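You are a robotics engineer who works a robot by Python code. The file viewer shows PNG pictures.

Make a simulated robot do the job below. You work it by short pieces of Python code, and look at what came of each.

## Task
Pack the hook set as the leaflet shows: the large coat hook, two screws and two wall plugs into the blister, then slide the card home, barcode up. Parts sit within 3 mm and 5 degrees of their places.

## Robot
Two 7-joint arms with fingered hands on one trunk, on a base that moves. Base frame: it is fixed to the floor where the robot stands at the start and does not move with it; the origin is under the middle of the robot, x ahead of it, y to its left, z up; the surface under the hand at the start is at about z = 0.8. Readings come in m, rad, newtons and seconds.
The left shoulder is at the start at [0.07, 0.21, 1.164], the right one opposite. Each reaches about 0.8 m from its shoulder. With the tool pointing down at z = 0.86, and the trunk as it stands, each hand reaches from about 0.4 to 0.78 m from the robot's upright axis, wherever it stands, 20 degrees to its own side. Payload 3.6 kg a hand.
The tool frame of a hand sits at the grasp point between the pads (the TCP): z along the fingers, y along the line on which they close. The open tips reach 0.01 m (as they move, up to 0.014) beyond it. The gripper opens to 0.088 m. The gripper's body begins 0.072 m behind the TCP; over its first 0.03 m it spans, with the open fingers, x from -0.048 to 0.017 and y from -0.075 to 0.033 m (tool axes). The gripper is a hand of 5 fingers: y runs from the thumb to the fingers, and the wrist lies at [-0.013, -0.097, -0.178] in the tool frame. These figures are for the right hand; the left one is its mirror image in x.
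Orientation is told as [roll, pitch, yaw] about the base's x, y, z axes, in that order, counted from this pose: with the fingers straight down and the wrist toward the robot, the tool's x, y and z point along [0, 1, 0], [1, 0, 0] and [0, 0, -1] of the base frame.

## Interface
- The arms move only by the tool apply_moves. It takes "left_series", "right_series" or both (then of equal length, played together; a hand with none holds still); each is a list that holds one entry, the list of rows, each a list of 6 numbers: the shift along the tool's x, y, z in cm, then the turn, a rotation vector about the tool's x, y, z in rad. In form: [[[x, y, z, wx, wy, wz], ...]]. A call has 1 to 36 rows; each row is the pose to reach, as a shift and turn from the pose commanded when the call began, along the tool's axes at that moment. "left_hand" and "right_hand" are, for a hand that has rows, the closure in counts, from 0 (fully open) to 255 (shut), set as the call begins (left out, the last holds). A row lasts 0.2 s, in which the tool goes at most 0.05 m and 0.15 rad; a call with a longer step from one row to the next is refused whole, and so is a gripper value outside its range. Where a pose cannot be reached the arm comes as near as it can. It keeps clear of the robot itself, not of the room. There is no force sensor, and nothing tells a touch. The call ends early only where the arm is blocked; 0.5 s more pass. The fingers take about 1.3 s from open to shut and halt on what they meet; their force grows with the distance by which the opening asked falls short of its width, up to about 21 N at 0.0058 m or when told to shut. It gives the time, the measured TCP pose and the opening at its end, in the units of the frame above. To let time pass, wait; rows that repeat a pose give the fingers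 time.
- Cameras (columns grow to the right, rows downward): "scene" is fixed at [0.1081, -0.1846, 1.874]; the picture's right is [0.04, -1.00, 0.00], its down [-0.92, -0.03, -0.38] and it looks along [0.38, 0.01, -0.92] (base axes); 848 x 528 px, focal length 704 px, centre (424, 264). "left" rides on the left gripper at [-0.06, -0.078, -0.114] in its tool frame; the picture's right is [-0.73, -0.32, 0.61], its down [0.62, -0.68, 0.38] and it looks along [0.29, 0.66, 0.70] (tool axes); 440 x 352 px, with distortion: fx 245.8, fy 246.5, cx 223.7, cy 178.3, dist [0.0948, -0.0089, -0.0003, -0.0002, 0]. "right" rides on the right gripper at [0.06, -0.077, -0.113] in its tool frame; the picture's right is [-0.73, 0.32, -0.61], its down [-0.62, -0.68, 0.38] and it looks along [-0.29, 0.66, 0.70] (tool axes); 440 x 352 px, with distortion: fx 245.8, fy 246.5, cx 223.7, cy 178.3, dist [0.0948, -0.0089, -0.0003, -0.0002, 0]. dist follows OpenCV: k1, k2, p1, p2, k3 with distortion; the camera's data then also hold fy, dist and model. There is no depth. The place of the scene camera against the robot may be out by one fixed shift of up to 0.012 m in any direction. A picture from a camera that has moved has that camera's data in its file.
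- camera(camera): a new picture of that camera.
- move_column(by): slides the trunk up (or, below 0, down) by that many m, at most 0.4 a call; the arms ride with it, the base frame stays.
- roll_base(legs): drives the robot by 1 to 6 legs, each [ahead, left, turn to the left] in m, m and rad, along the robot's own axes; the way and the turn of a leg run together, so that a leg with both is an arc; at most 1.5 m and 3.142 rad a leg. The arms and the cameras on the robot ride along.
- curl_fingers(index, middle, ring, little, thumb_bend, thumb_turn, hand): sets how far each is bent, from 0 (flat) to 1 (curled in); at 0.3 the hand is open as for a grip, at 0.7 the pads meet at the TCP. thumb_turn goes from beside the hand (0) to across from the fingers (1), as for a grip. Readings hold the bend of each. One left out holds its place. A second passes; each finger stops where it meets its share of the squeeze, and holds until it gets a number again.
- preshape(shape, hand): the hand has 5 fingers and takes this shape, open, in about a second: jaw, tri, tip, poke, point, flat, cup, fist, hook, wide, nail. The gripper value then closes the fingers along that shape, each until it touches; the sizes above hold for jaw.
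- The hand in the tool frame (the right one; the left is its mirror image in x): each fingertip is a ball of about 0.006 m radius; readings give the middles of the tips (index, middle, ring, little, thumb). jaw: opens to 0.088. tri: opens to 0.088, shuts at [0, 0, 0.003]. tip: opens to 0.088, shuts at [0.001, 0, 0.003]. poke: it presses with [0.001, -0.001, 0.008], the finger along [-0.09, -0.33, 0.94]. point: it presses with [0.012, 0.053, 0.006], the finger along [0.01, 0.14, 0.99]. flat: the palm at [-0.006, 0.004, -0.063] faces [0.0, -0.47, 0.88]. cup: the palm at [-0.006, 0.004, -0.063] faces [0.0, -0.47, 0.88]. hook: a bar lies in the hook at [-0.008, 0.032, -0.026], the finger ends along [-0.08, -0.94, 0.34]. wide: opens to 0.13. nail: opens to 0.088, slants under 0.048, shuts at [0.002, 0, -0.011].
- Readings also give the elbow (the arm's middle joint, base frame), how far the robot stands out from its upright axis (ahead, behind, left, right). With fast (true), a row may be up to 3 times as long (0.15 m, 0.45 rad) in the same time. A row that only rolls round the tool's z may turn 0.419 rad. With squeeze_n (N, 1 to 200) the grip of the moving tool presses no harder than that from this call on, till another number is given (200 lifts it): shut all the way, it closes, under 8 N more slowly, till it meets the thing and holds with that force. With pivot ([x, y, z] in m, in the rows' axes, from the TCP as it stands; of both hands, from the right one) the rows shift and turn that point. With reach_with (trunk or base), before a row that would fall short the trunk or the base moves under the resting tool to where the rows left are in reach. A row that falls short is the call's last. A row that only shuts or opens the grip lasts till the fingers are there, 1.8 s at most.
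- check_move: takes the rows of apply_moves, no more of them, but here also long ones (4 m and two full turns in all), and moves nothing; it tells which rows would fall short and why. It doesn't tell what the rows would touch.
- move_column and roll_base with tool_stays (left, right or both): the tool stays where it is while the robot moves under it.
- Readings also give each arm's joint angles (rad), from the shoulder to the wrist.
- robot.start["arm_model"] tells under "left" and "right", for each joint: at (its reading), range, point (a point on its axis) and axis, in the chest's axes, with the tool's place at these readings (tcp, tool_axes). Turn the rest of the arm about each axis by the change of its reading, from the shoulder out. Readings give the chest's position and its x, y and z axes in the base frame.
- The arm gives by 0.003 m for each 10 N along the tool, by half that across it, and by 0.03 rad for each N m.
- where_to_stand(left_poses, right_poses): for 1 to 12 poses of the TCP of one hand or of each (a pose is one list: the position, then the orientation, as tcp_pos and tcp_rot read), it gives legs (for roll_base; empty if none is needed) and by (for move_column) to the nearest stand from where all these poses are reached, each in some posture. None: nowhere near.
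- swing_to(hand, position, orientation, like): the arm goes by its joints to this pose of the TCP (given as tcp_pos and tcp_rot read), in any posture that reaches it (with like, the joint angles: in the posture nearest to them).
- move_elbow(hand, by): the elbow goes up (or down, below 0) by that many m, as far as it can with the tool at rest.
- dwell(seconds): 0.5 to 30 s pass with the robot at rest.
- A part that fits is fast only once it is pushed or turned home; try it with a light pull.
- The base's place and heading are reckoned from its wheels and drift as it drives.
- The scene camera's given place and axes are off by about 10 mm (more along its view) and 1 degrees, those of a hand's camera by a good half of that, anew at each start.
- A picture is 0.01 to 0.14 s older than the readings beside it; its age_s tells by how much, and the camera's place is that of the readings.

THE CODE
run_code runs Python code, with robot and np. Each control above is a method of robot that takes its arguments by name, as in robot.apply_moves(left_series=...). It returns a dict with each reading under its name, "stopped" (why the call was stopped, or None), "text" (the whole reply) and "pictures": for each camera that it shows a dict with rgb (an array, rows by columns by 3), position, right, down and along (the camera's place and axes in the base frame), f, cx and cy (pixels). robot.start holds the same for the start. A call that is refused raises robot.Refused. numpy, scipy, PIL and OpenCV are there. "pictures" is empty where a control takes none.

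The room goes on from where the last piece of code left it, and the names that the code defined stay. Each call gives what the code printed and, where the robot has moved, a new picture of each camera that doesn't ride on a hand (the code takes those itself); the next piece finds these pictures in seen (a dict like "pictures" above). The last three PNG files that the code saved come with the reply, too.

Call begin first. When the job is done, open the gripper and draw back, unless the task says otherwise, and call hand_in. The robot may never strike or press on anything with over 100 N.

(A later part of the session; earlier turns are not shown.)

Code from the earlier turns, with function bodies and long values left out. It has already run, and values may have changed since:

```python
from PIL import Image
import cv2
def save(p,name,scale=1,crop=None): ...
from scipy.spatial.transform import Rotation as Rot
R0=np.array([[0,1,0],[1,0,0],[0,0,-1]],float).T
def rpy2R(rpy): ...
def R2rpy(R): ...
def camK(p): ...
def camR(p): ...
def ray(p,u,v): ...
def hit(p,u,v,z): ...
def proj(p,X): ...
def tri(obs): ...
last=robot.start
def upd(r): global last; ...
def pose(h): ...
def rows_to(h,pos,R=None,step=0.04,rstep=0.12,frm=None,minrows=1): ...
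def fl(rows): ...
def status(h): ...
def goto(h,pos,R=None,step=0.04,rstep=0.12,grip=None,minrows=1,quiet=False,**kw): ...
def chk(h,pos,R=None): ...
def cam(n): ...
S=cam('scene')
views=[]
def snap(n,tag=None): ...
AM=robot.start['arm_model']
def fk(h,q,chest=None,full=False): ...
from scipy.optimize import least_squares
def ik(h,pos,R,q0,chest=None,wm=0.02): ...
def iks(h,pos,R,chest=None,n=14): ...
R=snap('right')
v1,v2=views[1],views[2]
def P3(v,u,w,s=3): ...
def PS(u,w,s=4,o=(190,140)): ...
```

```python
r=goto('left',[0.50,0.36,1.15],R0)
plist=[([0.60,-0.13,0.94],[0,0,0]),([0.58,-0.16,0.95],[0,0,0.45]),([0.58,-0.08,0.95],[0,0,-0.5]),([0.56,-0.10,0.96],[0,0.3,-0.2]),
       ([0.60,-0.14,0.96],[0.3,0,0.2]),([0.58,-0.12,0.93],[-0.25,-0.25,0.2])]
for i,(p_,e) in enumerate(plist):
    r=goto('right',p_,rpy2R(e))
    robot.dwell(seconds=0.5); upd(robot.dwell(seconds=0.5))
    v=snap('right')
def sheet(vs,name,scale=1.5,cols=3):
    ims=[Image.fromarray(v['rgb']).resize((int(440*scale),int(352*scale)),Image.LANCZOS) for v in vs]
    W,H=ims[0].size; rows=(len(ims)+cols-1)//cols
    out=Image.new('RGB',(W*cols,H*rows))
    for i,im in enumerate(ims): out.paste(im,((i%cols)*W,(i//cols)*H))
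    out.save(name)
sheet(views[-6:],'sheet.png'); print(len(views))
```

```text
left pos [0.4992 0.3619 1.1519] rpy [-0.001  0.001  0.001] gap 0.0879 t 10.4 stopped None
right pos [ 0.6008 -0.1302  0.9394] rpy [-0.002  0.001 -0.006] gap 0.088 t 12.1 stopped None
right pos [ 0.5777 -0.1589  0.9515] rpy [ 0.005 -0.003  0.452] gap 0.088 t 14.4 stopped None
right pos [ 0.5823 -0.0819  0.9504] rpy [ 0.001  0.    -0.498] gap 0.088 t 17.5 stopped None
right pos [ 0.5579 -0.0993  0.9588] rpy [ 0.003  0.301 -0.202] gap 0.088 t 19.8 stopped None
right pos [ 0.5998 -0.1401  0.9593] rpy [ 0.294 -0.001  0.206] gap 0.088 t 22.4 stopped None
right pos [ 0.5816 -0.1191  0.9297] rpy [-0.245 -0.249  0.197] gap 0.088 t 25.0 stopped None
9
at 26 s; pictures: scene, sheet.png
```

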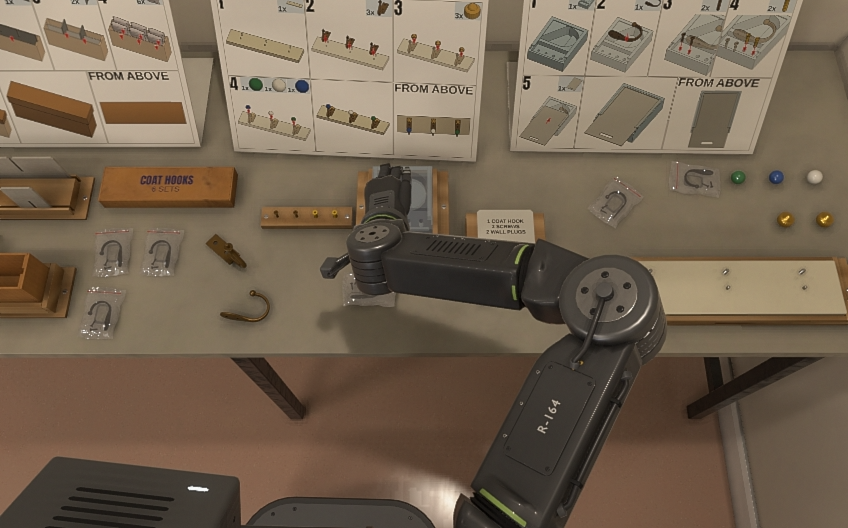

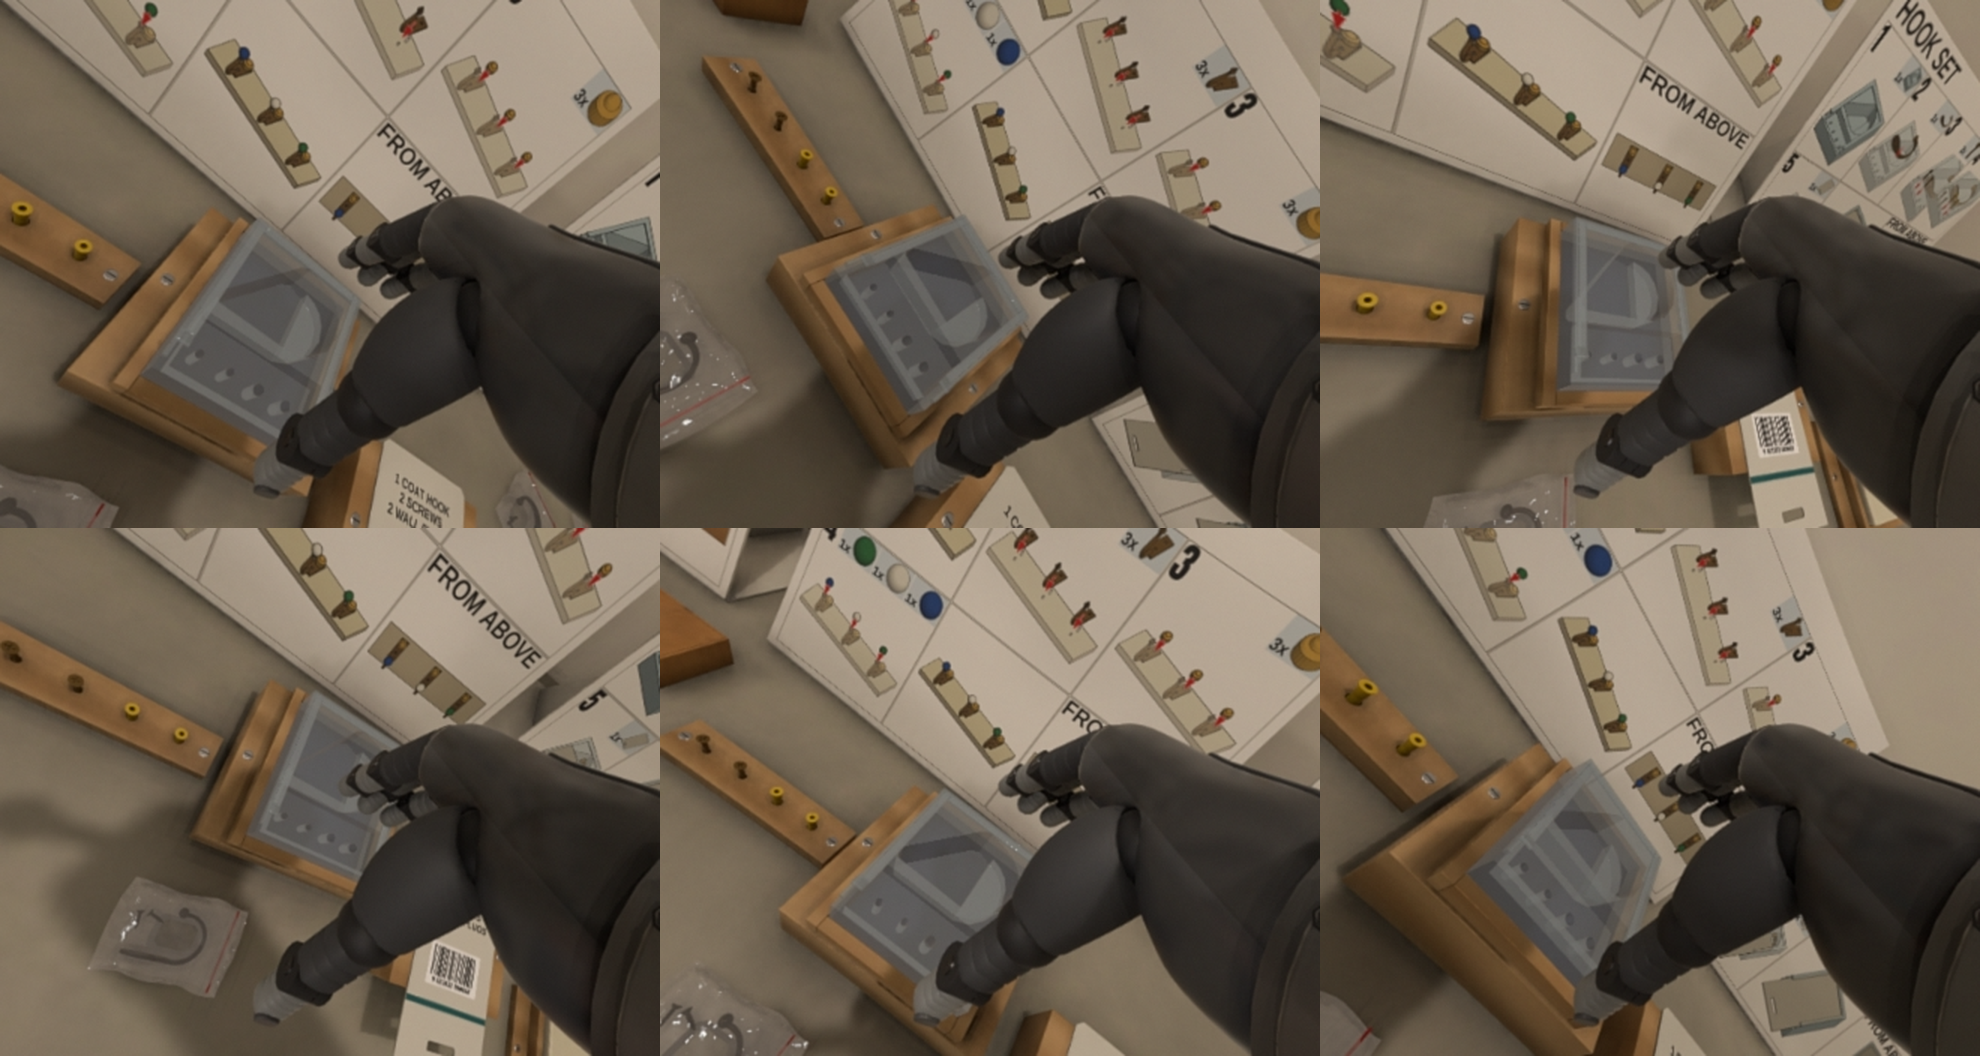

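```python
plist=[([0.60,-0.04,0.93],[0,0,0]),([0.61,0.02,0.90],[0,0,0]),([0.60,0.02,0.90],[0,0,0.6]),([0.58,0.04,0.90],[0,-0.3,-0.3]),
       ([0.47,0.05,0.90],[0,0,0.2]),([0.47,0.09,0.88],[0,0,0.6])]
for i,(p_,e) in enumerate(plist):
    r=goto('right',p_,rpy2R(e))
    upd(robot.dwell(seconds=0.6))
    v=snap('right'); print(last['right_joint angles'])
sheet(views[-6:],'sheet.png'); print(len(views))
```

```text
right pos [ 0.5977 -0.0409  0.9312] rpy [-0.006  0.     0.004] gap 0.088 t 27.4 stopped None
[1.691, 0.393, -1.899, 1.602, -2.136, 1.108, -1.714]
right pos [0.6096 0.0211 0.9006] rpy [-0.003 -0.005 -0.005] gap 0.088 t 29.0 stopped None
[1.602, 0.18, -1.899, 1.381, -2.162, 1.094, -1.682]
right pos [0.6032 0.02   0.9   ] rpy [ 0.    -0.002  0.603] gap 0.088 t 31.4 stopped None
[1.602, 0.318, -1.895, 1.417, -1.927, 0.719, -2.412]
right pos [0.5767 0.0386 0.8995] rpy [ 0.001 -0.293 -0.305] gap 0.088 t 34.1 stopped None
[1.684, -0.007, -2.096, 1.524, -2.347, 1.412, -1.044]
right pos [0.4716 0.0531 0.9007] rpy [ 0.    -0.005  0.205] gap 0.088 t 36.2 stopped None
[1.792, 0.176, -2.08, 1.92, -2.251, 1.108, -1.314]
right pos [0.4699 0.0872 0.8792] rpy [-0.001  0.002  0.598] gap 0.088 t 38.1 stopped None
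[1.73, 0.169, -2.073, 1.829, -2.278, 0.846, -1.686]
15
at 39 s; pictures: scene, sheet.png
```

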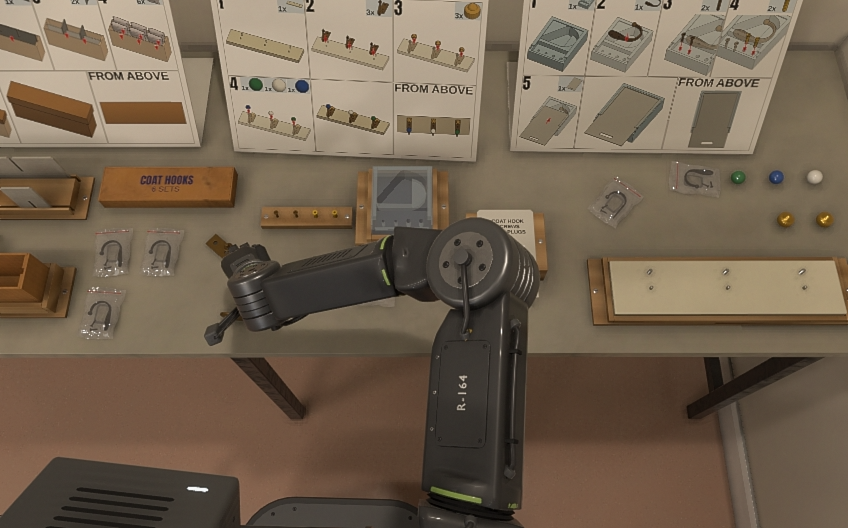

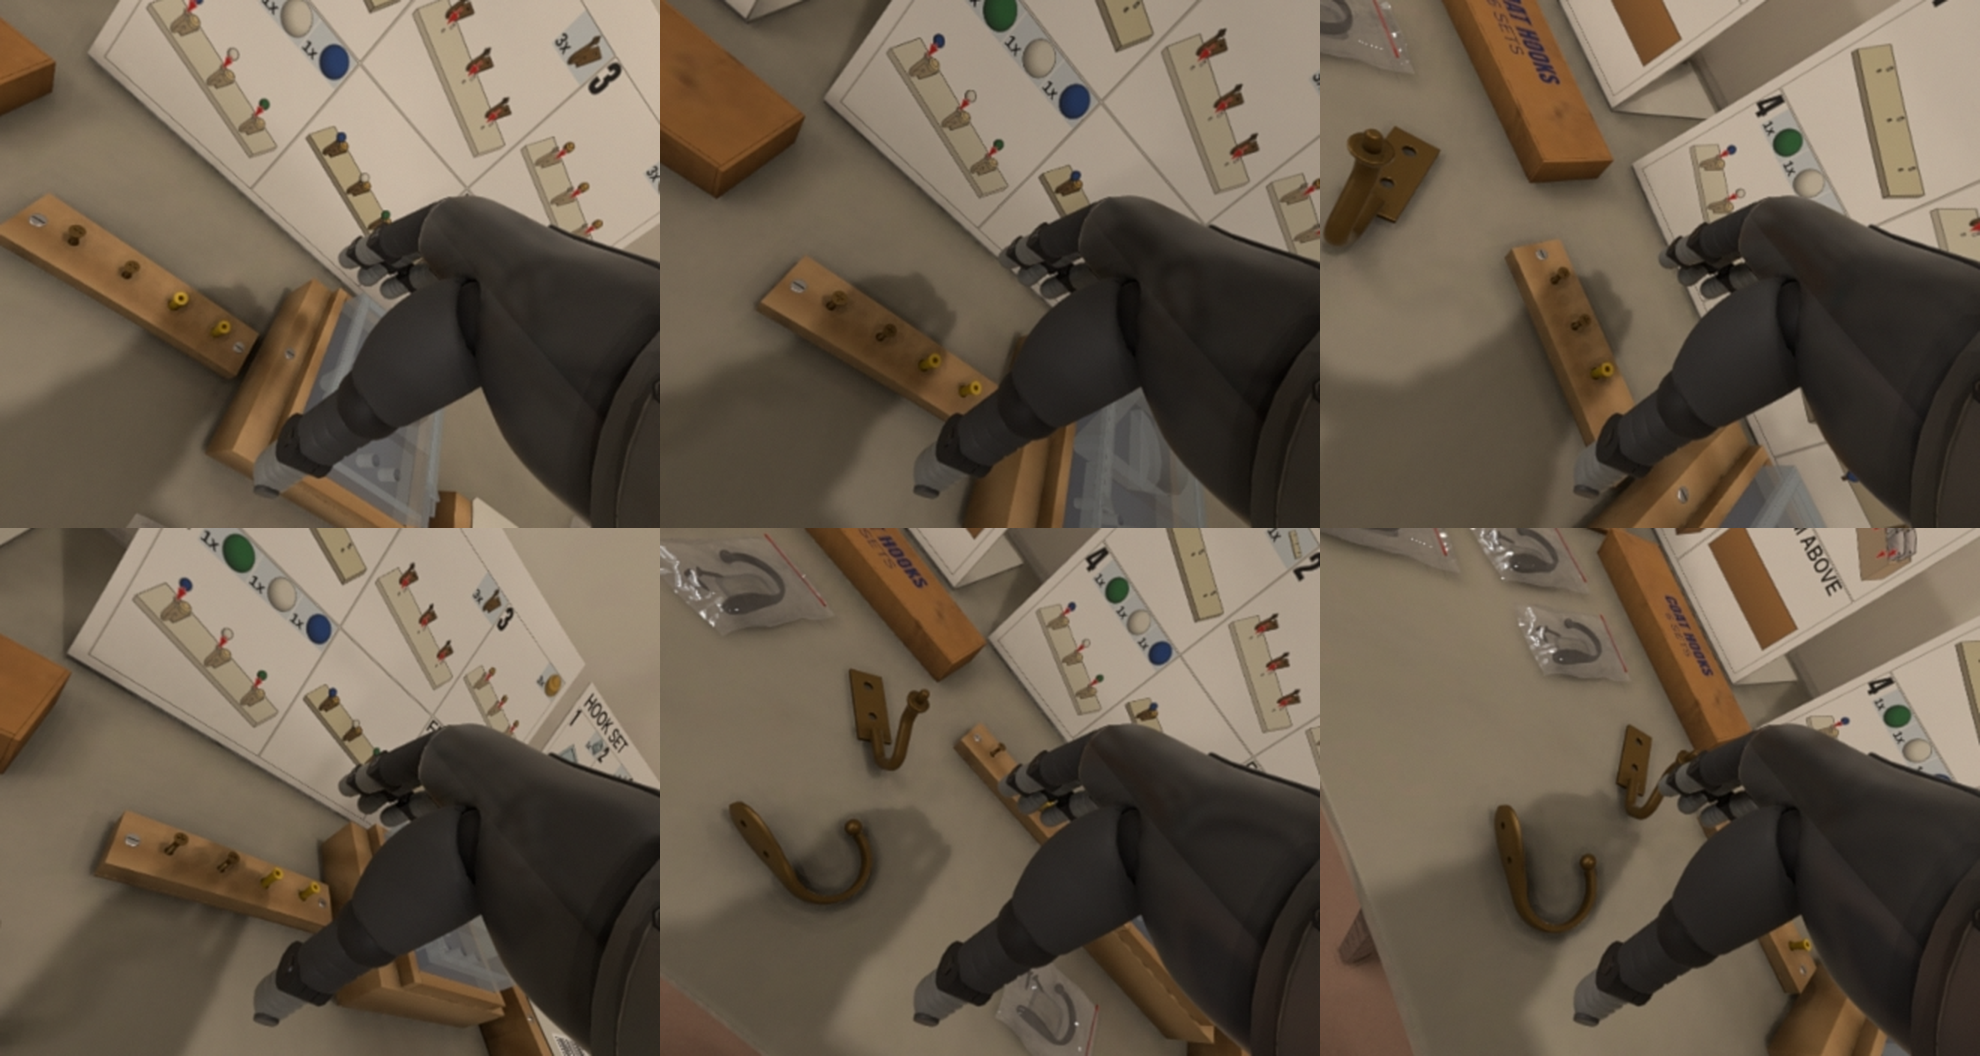

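```python
for v in views[:15:2]:
    print(v['R'].T@(v['position']-v['tcp']), (v['R'].T@camR(v).T)[:,2])
sift=cv2.SIFT_create(contrastThreshold=0.02)
def handmask(camn):
    m=np.full((352,440),255,np.uint8)
    poly=np.array([[160,335],[160,295],[195,265],[235,215],[220,180],[225,155],[290,122],[330,125],[440,160],[440,352],[360,352],[320,270],[200,335]])
    if camn=='left': poly=poly*[-1,1]+[447,0]
    cv2.fillPoly(m,[poly.astype(np.int32)],0); return m
def feats(v):
    if 'kp' in v: return
    g=cv2.cvtColor(np.asarray(v['rgb']).astype(np.uint8),cv2.COLOR_RGB2GRAY)
    s=2
    g=cv2.resize(g,None,fx=s,fy=s,interpolation=cv2.INTER_CUBIC)
    m=None if v['cam']=='scene' else cv2.resize(handmask(v['cam']),None,fx=s,fy=s,interpolation=cv2.INTER_NEAREST)
    kp,de=sift.detectAndCompute(g,m)
    v['kp']=(np.array([k.pt for k in kp])-0.25+0.5)/s-0.5; v['de']=np.sqrt(de/de.sum(1,keepdims=True))
    K,d=camK(v); v['n']=cv2.undistortPoints(v['kp'].reshape(-1,1,2),K,d)[:,0,:]
def tracks(vs,thr=0.03):
    par={}
    def find(a):
        while par.setdefault(a,a)!=a: a=par[a]
        return a
    bf=cv2.BFMatcher()
    for v in vs: feats(v)
    for i in range(len(vs)):
        for j in range(i+1,len(vs)):
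            a,b=vs[i],vs[j]
            for m,n in bf.knnMatch(a['de'],b['de'],k=2):
                if m.distance<0.72*n.distance:
                    ra=camR(a).T@np.r_[a['n'][m.queryIdx],1]; rb=camR(b).T@np.r_[b['n'][m.trainIdx],1]
                    ra/=np.linalg.norm(ra); rb/=np.linalg.norm(rb)
                    t=b['position']-a['position']; nn=np.cross(t,ra); nn/=np.linalg.norm(nn)
                    if abs(nn@rb)<thr: par[find((i,m.queryIdx))]=find((j,m.trainIdx))
    T={}
    for k in list(par): T.setdefault(find(k),[]).append(k)
    out=[]
    for t in T.values():
        if len(t)>=3 and len(set(i for i,_ in t))==len(t):
            X,res=tri([(vs[i],*vs[i]['kp'][k]) for i,k in t])
            if np.abs(res).max()<9 and 0.3<X[0]<1.1 and 0.76<X[2]<1.2: out.append((t,X))
    return out
RV=views[:15]
TR=tracks(RV); print(len(TR),np.bincount([len(t) for t,_ in TR]))
```

```text
[ 0.0592 -0.0779 -0.1134] [-0.2897  0.6589  0.6942]
[ 0.0591 -0.0753 -0.1132] [-0.29    0.6584  0.6946]
[ 0.0599 -0.0792 -0.1122] [-0.2906  0.6553  0.6973]
[ 0.0593 -0.0772 -0.1119] [-0.2874  0.6585  0.6955]
[ 0.0593 -0.0788 -0.1142] [-0.2917  0.6579  0.6944]
[ 0.0607 -0.0768 -0.1121] [-0.2908  0.6547  0.6977]
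[ 0.0591 -0.077  -0.1122] [-0.2886  0.6586  0.6949]
[ 0.0589 -0.0776 -0.1112] [-0.2897  0.6561  0.6969]
379 [  0   0   0 171  95  53  34  14   6   5   1]
at 39 s; pictures: none, as the robot has not moved
```

```python
from scipy.sparse import lil_matrix
def orth(M):
    U,_,Vt=np.linalg.svd(M); return U@Vt
def ba(vs,TR,base,sp=0.0008,sr=0.002,verbose=True,extra=None):
    # base(v)-> (pos, Rcw columns = cam axes in the base)
    B=[base(v) for v in vs]; nv=len(vs); npnt=len(TR)
    vi=np.array([i for t,_ in TR for i,k in t]); pi=np.array([j for j,(t,_) in enumerate(TR) for _ in t])
    ob=np.array([vs[i]['n'][k] for t,_ in TR for i,k in t])
    Bp=np.array([b[0] for b in B]);BR=np.array([b[1] for b in B])
    def poses(x):
        dR=Rot.from_rotvec(x[3:6]).as_matrix(); D=x[6:6+6*nv].reshape(nv,6)
        P=Bp+BR@x[:3]+D[:,:3]; Rr=Rot.from_rotvec(D[:,3:]).as_matrix()@BR@dR
        return P,Rr,D
    def f(x):
        P,Rr,D=poses(x); X=x[6+6*nv:].reshape(-1,3)
        Xc=np.einsum('nji,nj->ni',Rr[vi],X[pi]-P[vi])
        e=(Xc[:,:2]/Xc[:,2:]-ob)*246/0.3
        nrm=np.linalg.norm(e,axis=1,keepdims=True); e=e*np.sqrt(np.log1p(nrm**2/2)*2/(nrm**2+1e-12))
        return np.r_[e.ravel(),(D/np.r_[[sp]*3,[sr]*3]).ravel(),x[:3]/0.008,x[3:6]/0.015]
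    x0=np.r_[np.zeros(6+6*nv),np.array([X for _,X in TR]).ravel()]
    Sp=lil_matrix((2*len(vi)+6*nv+6,len(x0)),dtype=int)
    for n,(i,j) in enumerate(zip(vi,pi)):
        Sp[2*n:2*n+2,:6]=1;Sp[2*n:2*n+2,6+6*i:12+6*i]=1;Sp[2*n:2*n+2,6+6*nv+3*j:9+6*nv+3*j]=1
    for k in range(6*nv): Sp[2*len(vi)+k,6+k]=1
    for k in range(6): Sp[2*len(vi)+6*nv+k,k]=1
    from scipy.optimize._numdiff import approx_derivative,group_columns
    from scipy.sparse.linalg import spsolve
    import scipy.sparse as ss
    Sp=Sp.tocsr(); grp=group_columns(Sp)
    x=x0; lam=1e-3; c=(f(x)**2).sum()
    for it in range(60):
        J=approx_derivative(f,x,method='2-point',abs_step=1e-7,sparsity=(Sp,grp)); r=f(x); H=(J.T@J).tocsc()
        while True:
            dx=spsolve(H+lam*ss.diags(H.diagonal()),-J.T@r); c2=(f(x+dx)**2).sum()
            if c2<c or lam>1e4: break
            lam*=5
        lam/=8; x=x+dx; dn=c-c2; c=c2
        if dn<1e-2: break
    P,Rr,D=poses(x); X=x[6+6*nv:].reshape(-1,3)
    Xc=np.einsum('nji,nj->ni',Rr[vi],X[pi]-P[vi]); e=np.linalg.norm(Xc[:,:2]/Xc[:,2:]-ob,axis=1)*246
    if verbose:
        C=np.linalg.inv(H.toarray())
        print('it',it,'cost',c,'median px',np.median(e),'mount',x[:6],'sd',np.sqrt(np.diag(C)[:6]),'\n dev rms',D.std(0))
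    return x[:6],P,Rr,X,D
base_pic=lambda v:(np.array(v['position']),orth(camR(v).T))
Mp=np.mean([v['R'].T@(v['position']-v['tcp']) for v in RV],0); MR=orth(np.mean([v['R'].T@camR(v).T for v in RV],0))
print(Mp,MR)
base_tcp=lambda v:(v['tcp']+v['R']@Mp,v['R']@MR)
o1=ba(RV,TR,base_pic); o2=ba(RV,TR,base_tcp)
print(o1[4]*1000); print(o2[4]*1000)
```

```text
[ 0.0596 -0.0781 -0.1126] [[-0.7257 -0.6239 -0.29  ]
 [ 0.3229 -0.681   0.6572]
 [-0.6075  0.3833  0.6957]]
it 10 cost 1282.075340588973 median px 0.15139646555879352 mount [ 0.0022 -0.0029 -0.0083 -0.0021  0.0072  0.0012] sd [0.001  0.001  0.0011 0.002  0.0016 0.0016] 
 dev rms [0.0006 0.0005 0.0005 0.0013 0.0009 0.0007]
it 46 cost 1494.9401868455243 median px 0.15021483882411957 mount [ 0.0023 -0.0035 -0.009  -0.004   0.0053  0.0033] sd [0.0011 0.001  0.0011 0.002  0.0016 0.0016] 
 dev rms [0.0007 0.0005 0.0005 0.0017 0.0014 0.0008]
[[-0.2972 -0.0678 -0.4688 -0.4486  1.6227 -0.0082]
 [ 0.1501 -0.0015 -0.3498 -0.1207 -0.127  -0.0334]
 [-1.0398 -0.1595  0.5157  3.8893 -0.128  -0.0051]
 [ 0.9202  0.6795 -0.3059  0.6288  0.0597  0.8826]
 [ 1.351  -0.0667  0.4089 -0.5027 -1.3825  0.0734]
 [ 0.2446 -0.4106  1.0585  0.377  -1.9063 -1.3545]
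 [ 0.0169  0.5709  0.0479 -1.006   0.2214 -0.3719]
 [-0.8243  0.3893  0.4284  0.3599  0.2176  0.2181]
 [ 0.0254 -0.5699 -0.7055 -0.1595  0.9067  1.0799]
 [ 0.7965 -0.9718 -0.5008  0.1212  0.4293 -0.661 ]
 [ 0.1633 -0.2997 -0.373  -1.9076  0.4744 -0.39  ]
 [-0.3599  0.6186  0.4434  0.223   0.4304  0.6877]
 [-0.7973  0.5547 -0.3421 -0.7664  0.1942  0.3382]
 [ 0.1135 -0.4226 -0.2411 -1.9965  0.2522 -1.1895]
 [-0.4335  0.2314  0.461   0.7649 -1.2409  0.5577]]
[[-0.1777 -0.0481 -0.1774 -0.0387  0.7686 -0.1569]
 [-0.4333  0.1272 -0.2517 -2.622   1.34    1.4947]
 [ 1.4262 -0.6552  0.6859  5.3707 -2.4838 -0.9023]
 [-0.6214  0.7703  0.4332 -0.4395  0.4717 -1.3297]
 [ 0.4192 -0.1868 -0.2285 -0.8905  0.5515  0.1655]
 [-0.721   0.5377 -0.7291  1.6926  2.1888  0.0399]
 [ 0.5852  0.441  -0.765   0.4946  0.7328  0.9577]
 [ 0.4261  0.1887  0.5651 -0.1239 -2.1014 -0.2951]
 [-0.7849 -0.8927  0.7136 -0.3636 -1.4631  0.1096]
 [-0.7513  0.52    0.1702 -0.1523 -1.684  -0.2616]
 [ 1.0779  0.2631 -1.1147 -0.7861  1.4213 -0.8217]
 [-0.7929 -0.2887  0.0448 -0.137   1.5965  0.1609]
 [ 0.2273 -0.335   0.2777 -0.6439 -0.471   0.6035]
 [ 0.0016 -0.6111  0.4973 -0.8039 -1.4271 -1.1226]
 [ 0.1474  0.2308 -0.0439  0.5727  0.0143  0.6917]]
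at 39 s; pictures: none, as the robot has not moved
```

```python
MOUNT={'right':(Mp,MR)}
def base_avg(v):
    Mp_,MR_=MOUNT[v['cam']]
    a=(np.array(v.get('position0',v['position'])),orth(v.get('R0cam',camR(v).T))); b=(v['tcp']+v['R']@Mp_,v['R']@MR_)
    return (a[0]+b[0])/2,orth(a[1]+b[1])
for v in RV: v['position0']=np.array(v['position']); v['R0cam']=camR(v).T.copy()
o3=ba(RV,TR,base_avg,sp=0.0005,sr=0.001)
CAL={'right':o3[0]}
def setpose(v,P,Rc):
    v['position']=P; v['right'],v['down'],v['along']=Rc.T
for v,P,Rc in zip(RV,o3[1],o3[2]): setpose(v,P,Rc)
def ortho(v,c,size,z,res=0.0002):
    # top-down: up = +x, left = +y
    n0=int(size[0]/res);n1=int(size[1]/res)
    xs=c[0]+size[0]/2-np.arange(n0)*res; ys=c[1]+size[1]/2-np.arange(n1)*res
    X,Y=np.meshgrid(xs,ys,indexing='ij'); Pts=np.c_[X.ravel(),Y.ravel(),np.full(X.size,z)]
    uv=fproj(v,Pts).reshape(n0,n1,2).astype(np.float32)
    return cv2.remap(np.asarray(v['rgb']).astype(np.uint8),uv[...,0],uv[...,1],cv2.INTER_CUBIC)
def fproj(p,X):
    K,d=camK(p); Xc=(np.atleast_2d(X)-np.array(p['position']))@camR(p).T
    x=Xc[:,0]/Xc[:,2];y=Xc[:,1]/Xc[:,2];r2=x*x+y*y;k=1+d[0]*r2+d[1]*r2*r2
    xd=x*k+2*d[2]*x*y+d[3]*(r2+2*x*x); yd=y*k+d[2]*(r2+2*y*y)+2*d[3]*x*y
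    return np.c_[K[0,0]*xd+K[0,2],K[1,1]*yd+K[1,2]]
def grid(im,c,size,res=0.0002,step=0.01):
    im=im.copy()
    for x in np.arange(np.ceil((c[0]-size[0]/2)/step)*step,c[0]+size[0]/2,step):
        r=int(round((c[0]+size[0]/2-x)/res)); cv2.line(im,(0,r),(8,r),(255,255,0),1); cv2.putText(im,'%.0f'%(x*1000),(10,r+4),0,0.38,(255,255,0),1)
        for y in np.arange(np.ceil((c[1]-size[1]/2)/step)*step,c[1]+size[1]/2,step):
            cc=int(round((c[1]+size[1]/2-y)/res)); cv2.circle(im,(cc,r),1,(0,255,255),-1)
    for y in np.arange(np.ceil((c[1]-size[1]/2)/step)*step,c[1]+size[1]/2,step):
        cc=int(round((c[1]+size[1]/2-y)/res)); cv2.line(im,(cc,0),(cc,8),(255,255,0),1); cv2.putText(im,'%.0f'%(y*1000),(cc-16,20),0,0.38,(255,255,0),1)
    return im
def enh(im,lo=1,hi=99.5):
    a,b=np.percentile(im,[lo,hi]); return np.clip((im.astype(float)-a)/(b-a)*255,0,255).astype(np.uint8)
def orthos(vs,c,size,z,name,res=0.0002,cols=3,e=True):
    ims=[grid(enh(ortho(v,c,size,z,res)) if e else ortho(v,c,size,z,res),c,size,res) for v in vs]
    while len(ims)%cols: ims.append(ims[0]*0)
    Image.fromarray(np.vstack([np.hstack(ims[i:i+cols]) for i in range(0,len(ims),cols)])).save(name)
orthos([RV[i] for i in (1,2,3,4,5,8)],(0.635,-0.135),(0.14,0.12),0.862,'o.png')
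```

```text
it 26 cost 1273.8258136751606 median px 0.15029904301984406 mount [ 0.0024 -0.0034 -0.0088 -0.0032  0.0064  0.0018] sd [0.0007 0.0006 0.0007 0.0012 0.001  0.001 ] 
 dev rms [0.0003 0.0003 0.0003 0.0011 0.0005 0.0005]
at 39 s; pictures: o.png
```

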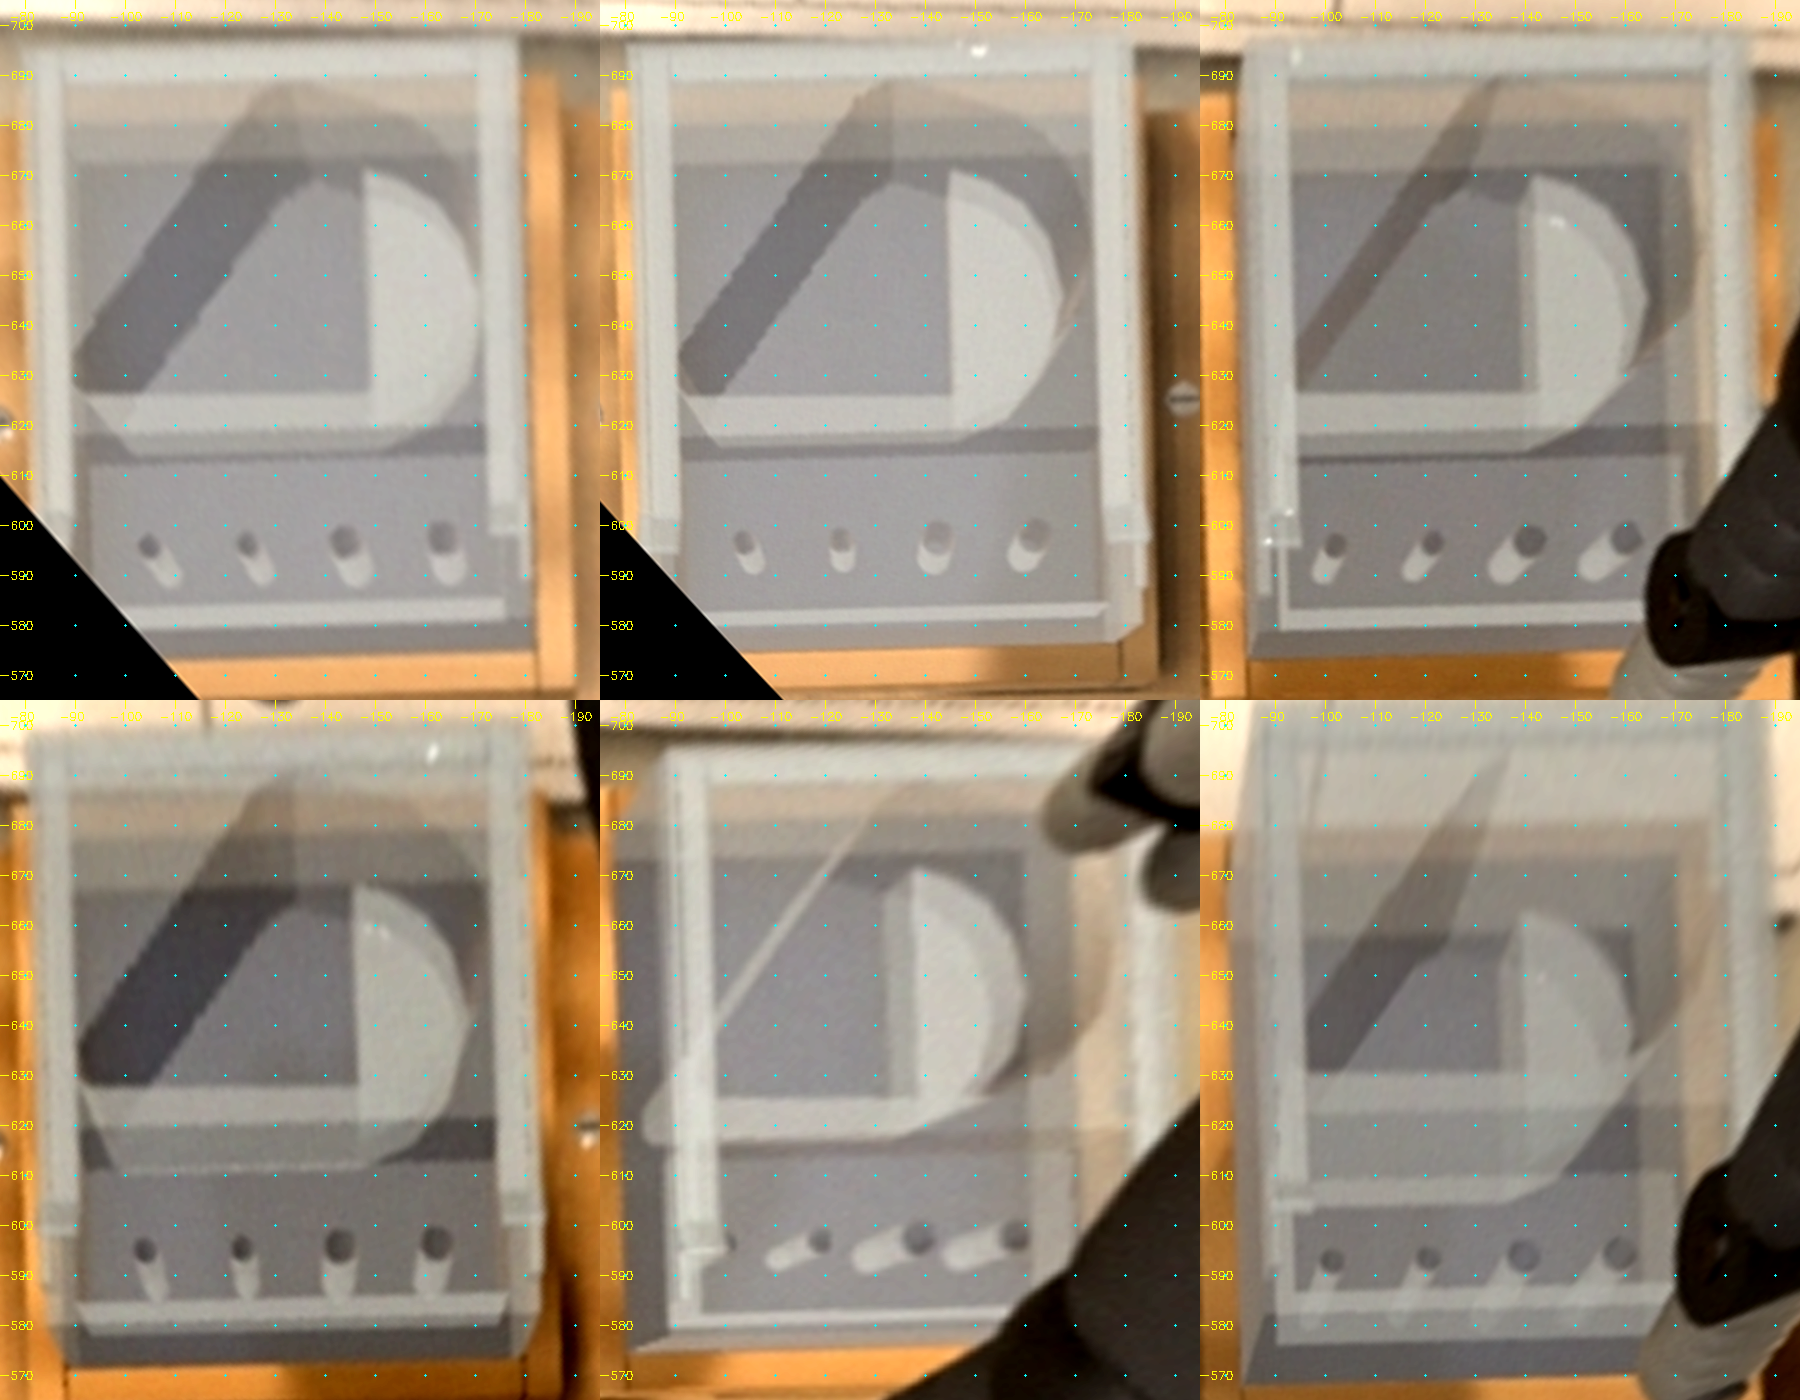

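```python
def otri(vs,pts,c,size,z,res=0.0002,cols=3,name=''):
    W=int(size[1]/res);H=int(size[0]/res); obs=[]
    for (u,w) in pts:
        i=int(w//H)*cols+int(u//W); uu=u%W; ww=w%H
        X=np.array([c[0]+size[0]/2-ww*res,c[1]+size[1]/2-uu*res,z])
        obs.append((vs[i],*fproj(vs[i],X)[0]))
    X,res_=tri(obs); print(name,X,'max res px',np.abs(res_).max()); return X
A=([RV[i] for i in (1,2,3,4,5,8)],); B=((0.635,-0.135),(0.14,0.12),0.862)
F={}
for n,pts in dict(h1=[(149,546),(744,541),(1335,545),(145,1249),(1331,1260)],
  h2=[(247,544),(840,539),(1431,543),(242,1247),(820,1241),(1428,1258)],
  h3=[(344,541),(937,536),(1531,540),(340,1246),(918,1238),(1524,1255)],
  h4=[(442,538),(1034,534),(1627,538),(437,1243),(1014,1236),(1619,1253)],
  h1b=[(169,578),(753,561),(1323,572)],
  h3b=[(357,572),(933,557),(1505,567),(871,1257)],
  shelf_top=[(366,170),(950,170),(1537,175),(355,886),(915,866),(1523,912)],
  cav_apex=[(292,85),(893,81),(1499,77),(296,767)],
  cav_apex_floor=[(314,177),(892,180),(1466,190),(297,900),(1444,950)],
  backL=[(36,42),(628,45),(1248,42),(28,735),(666,750)],
  backR=[(518,38),(1140,36),(1752,36),(528,728)],
  innerBL=[(63,80),(668,80),(1288,80),(76,776),(708,785)],
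  innerBR=[(480,77),(1090,74),(1706,74),(490,767)],
  lipL=[(678,553),(1301,547),(75,1234),(726,1252),(1314,1212)],
  lipR=[(490,535),(1108,543),(502,1222)],
  ).items():
    F[n]=otri(A[0],pts,*B,name=n)
orthos([RV[i] for i in (13,14)]+[S],(0.47,0.115),(0.11,0.12),0.81,'o.png',e=False)
orthos([RV[i] for i in (4,7,9,10,11,12)],(0.625,0.03),(0.06,0.13),0.83,'o2.png',res=0.00015,cols=2,e=False)
```

```text
h1 [ 0.5983 -0.1031  0.8561] max res px 0.2
h2 [ 0.5987 -0.123   0.8561] max res px 0.4
h3 [ 0.5992 -0.143   0.8563] max res px 0.6
h4 [ 0.5997 -0.163   0.8561] max res px 0.4
h1b [ 0.5981 -0.1031  0.8405] max res px 0.6
h3b [ 0.599  -0.1433  0.8412] max res px 0.5
shelf_top [ 0.6789 -0.1465  0.8502] max res px 0.4
cav_apex [ 0.686  -0.1338  0.8662] max res px 0.9
cav_apex_floor [ 0.6828 -0.1342  0.8412] max res px 0.5
backL [ 0.6892 -0.0838  0.8706] max res px 1.8
backR [ 0.6888 -0.1791  0.8727] max res px 0.8
innerBL [ 0.6812 -0.0914  0.8716] max res px 1.0
innerBR [ 0.6835 -0.1715  0.8702] max res px 0.5
lipL [ 0.5908 -0.0933  0.8749] max res px 0.9
lipR [ 0.5928 -0.1734  0.8749] max res px 0.4
at 39 s; pictures: o.png, o2.png
```

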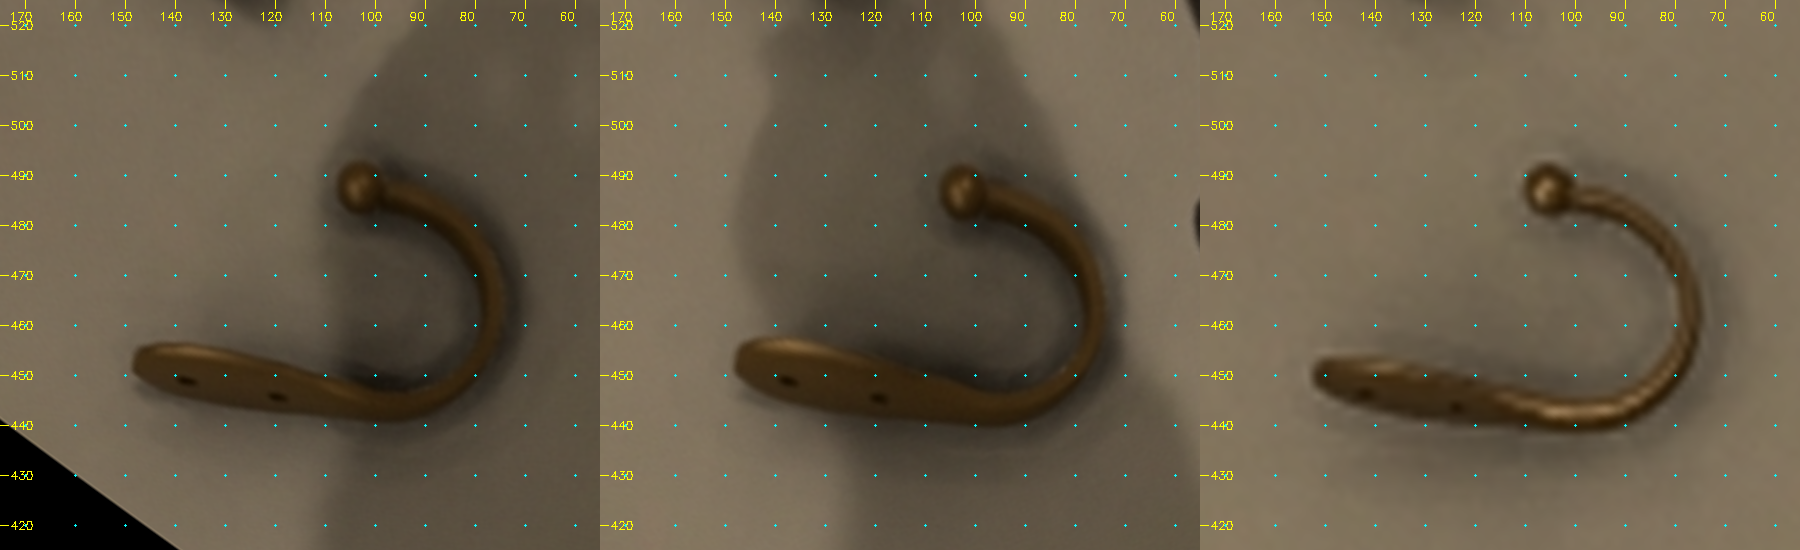

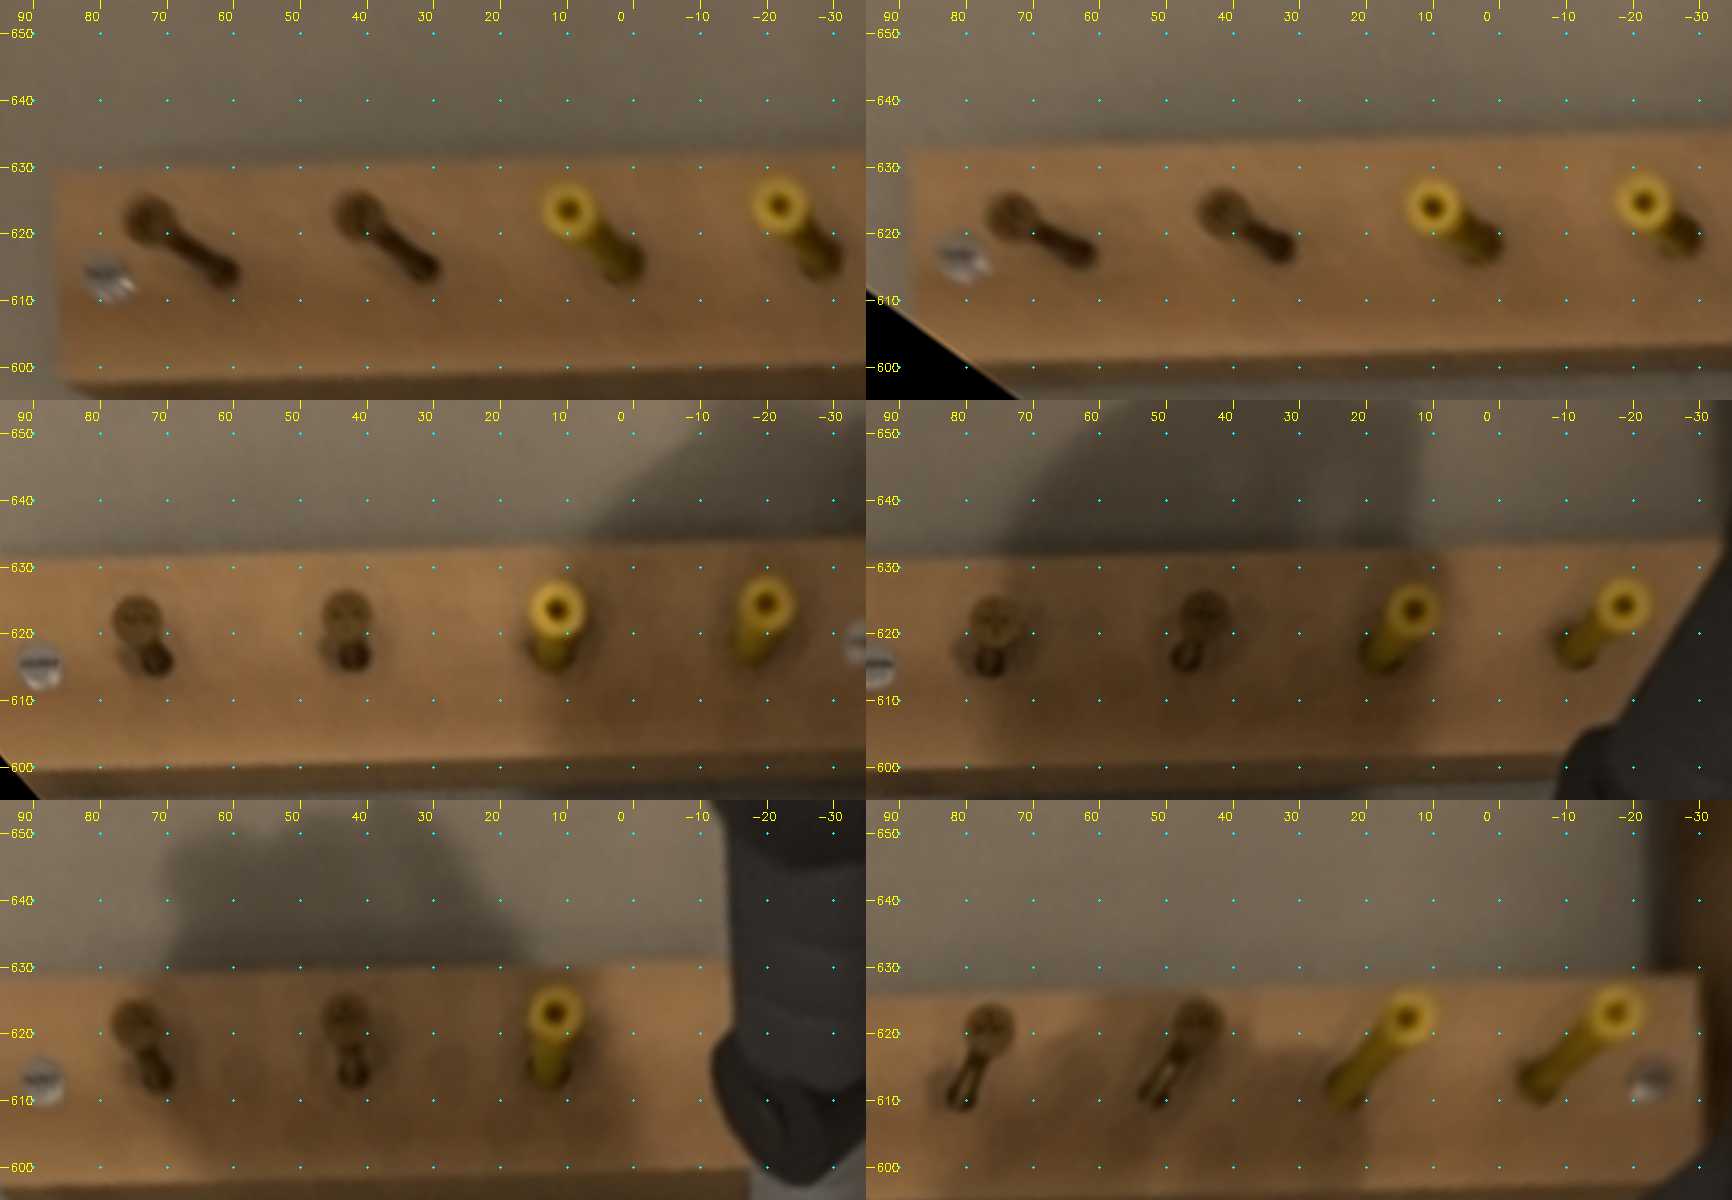

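```python
vs=[RV[i] for i in (4,7,9,10,11,12)]; B=((0.625,0.03),(0.06,0.13),0.83)
for n,pts in dict(s1=[(150,220),(1011,217),(137,620),(995,621),(135,1024),(990,1030)],
 s2=[(359,216),(1223,213),(347,615),(1205,615),(346,1018),(1199,1022)],
 p1=[(568,210),(1433,207),(557,609),(1414,609),(555,1013),(1408,1018)],
 p2=[(780,205),(1644,202),(766,603),(1623,605),(1616,1012)],
 s1b=[(224,272),(1082,252),(157,661),(990,662),(158,1077),(962,1096)],
 s2b=[(426,267),(1280,246),(354,655),(1186,656),(353,1073),(1154,1093)],
 p1b=[(622,262),(1480,245),(553,650),(1381,652),(548,1069),(1346,1088)],
 ).items():
    F[n]=otri(vs,pts,*B,res=0.00015,cols=2,name=n)
vs=[RV[13],RV[14]]; B=((0.47,0.115),(0.11,0.12),0.81)
for n,pts in dict(ball=[(360,188),(963,193)],hole_a=[(186,381),(788,381)],hole_b=[(278,397),(879,398)]).items():
    F[n]=otri(vs,pts,*B,name=n)
save(S,'a.png',9,(585,0,790,75))
save(RV[0],'b.png',8,(120,10,300,140))
save(RV[12],'c.png',8,(50,180,240,270))
```

```text
s1 [0.6235 0.0754 0.8268] max res px 0.5
s2 [0.6243 0.0434 0.8269] max res px 0.2
p1 [0.6251 0.0115 0.827 ] max res px 0.3
p2 [ 0.626  -0.0204  0.8268] max res px 0.2
s1b [0.6236 0.0754 0.8128] max res px 0.3
s2b [0.6245 0.0434 0.8127] max res px 0.5
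p1b [0.625  0.0115 0.8129] max res px 0.4
ball [0.4922 0.1031 0.8007] max res px 0.2
hole_a [0.4492 0.1378 0.8088] max res px 0.3
hole_b [0.4464 0.1196 0.8076] max res px 0.1
at 39 s; pictures: a.png, b.png, c.png
```

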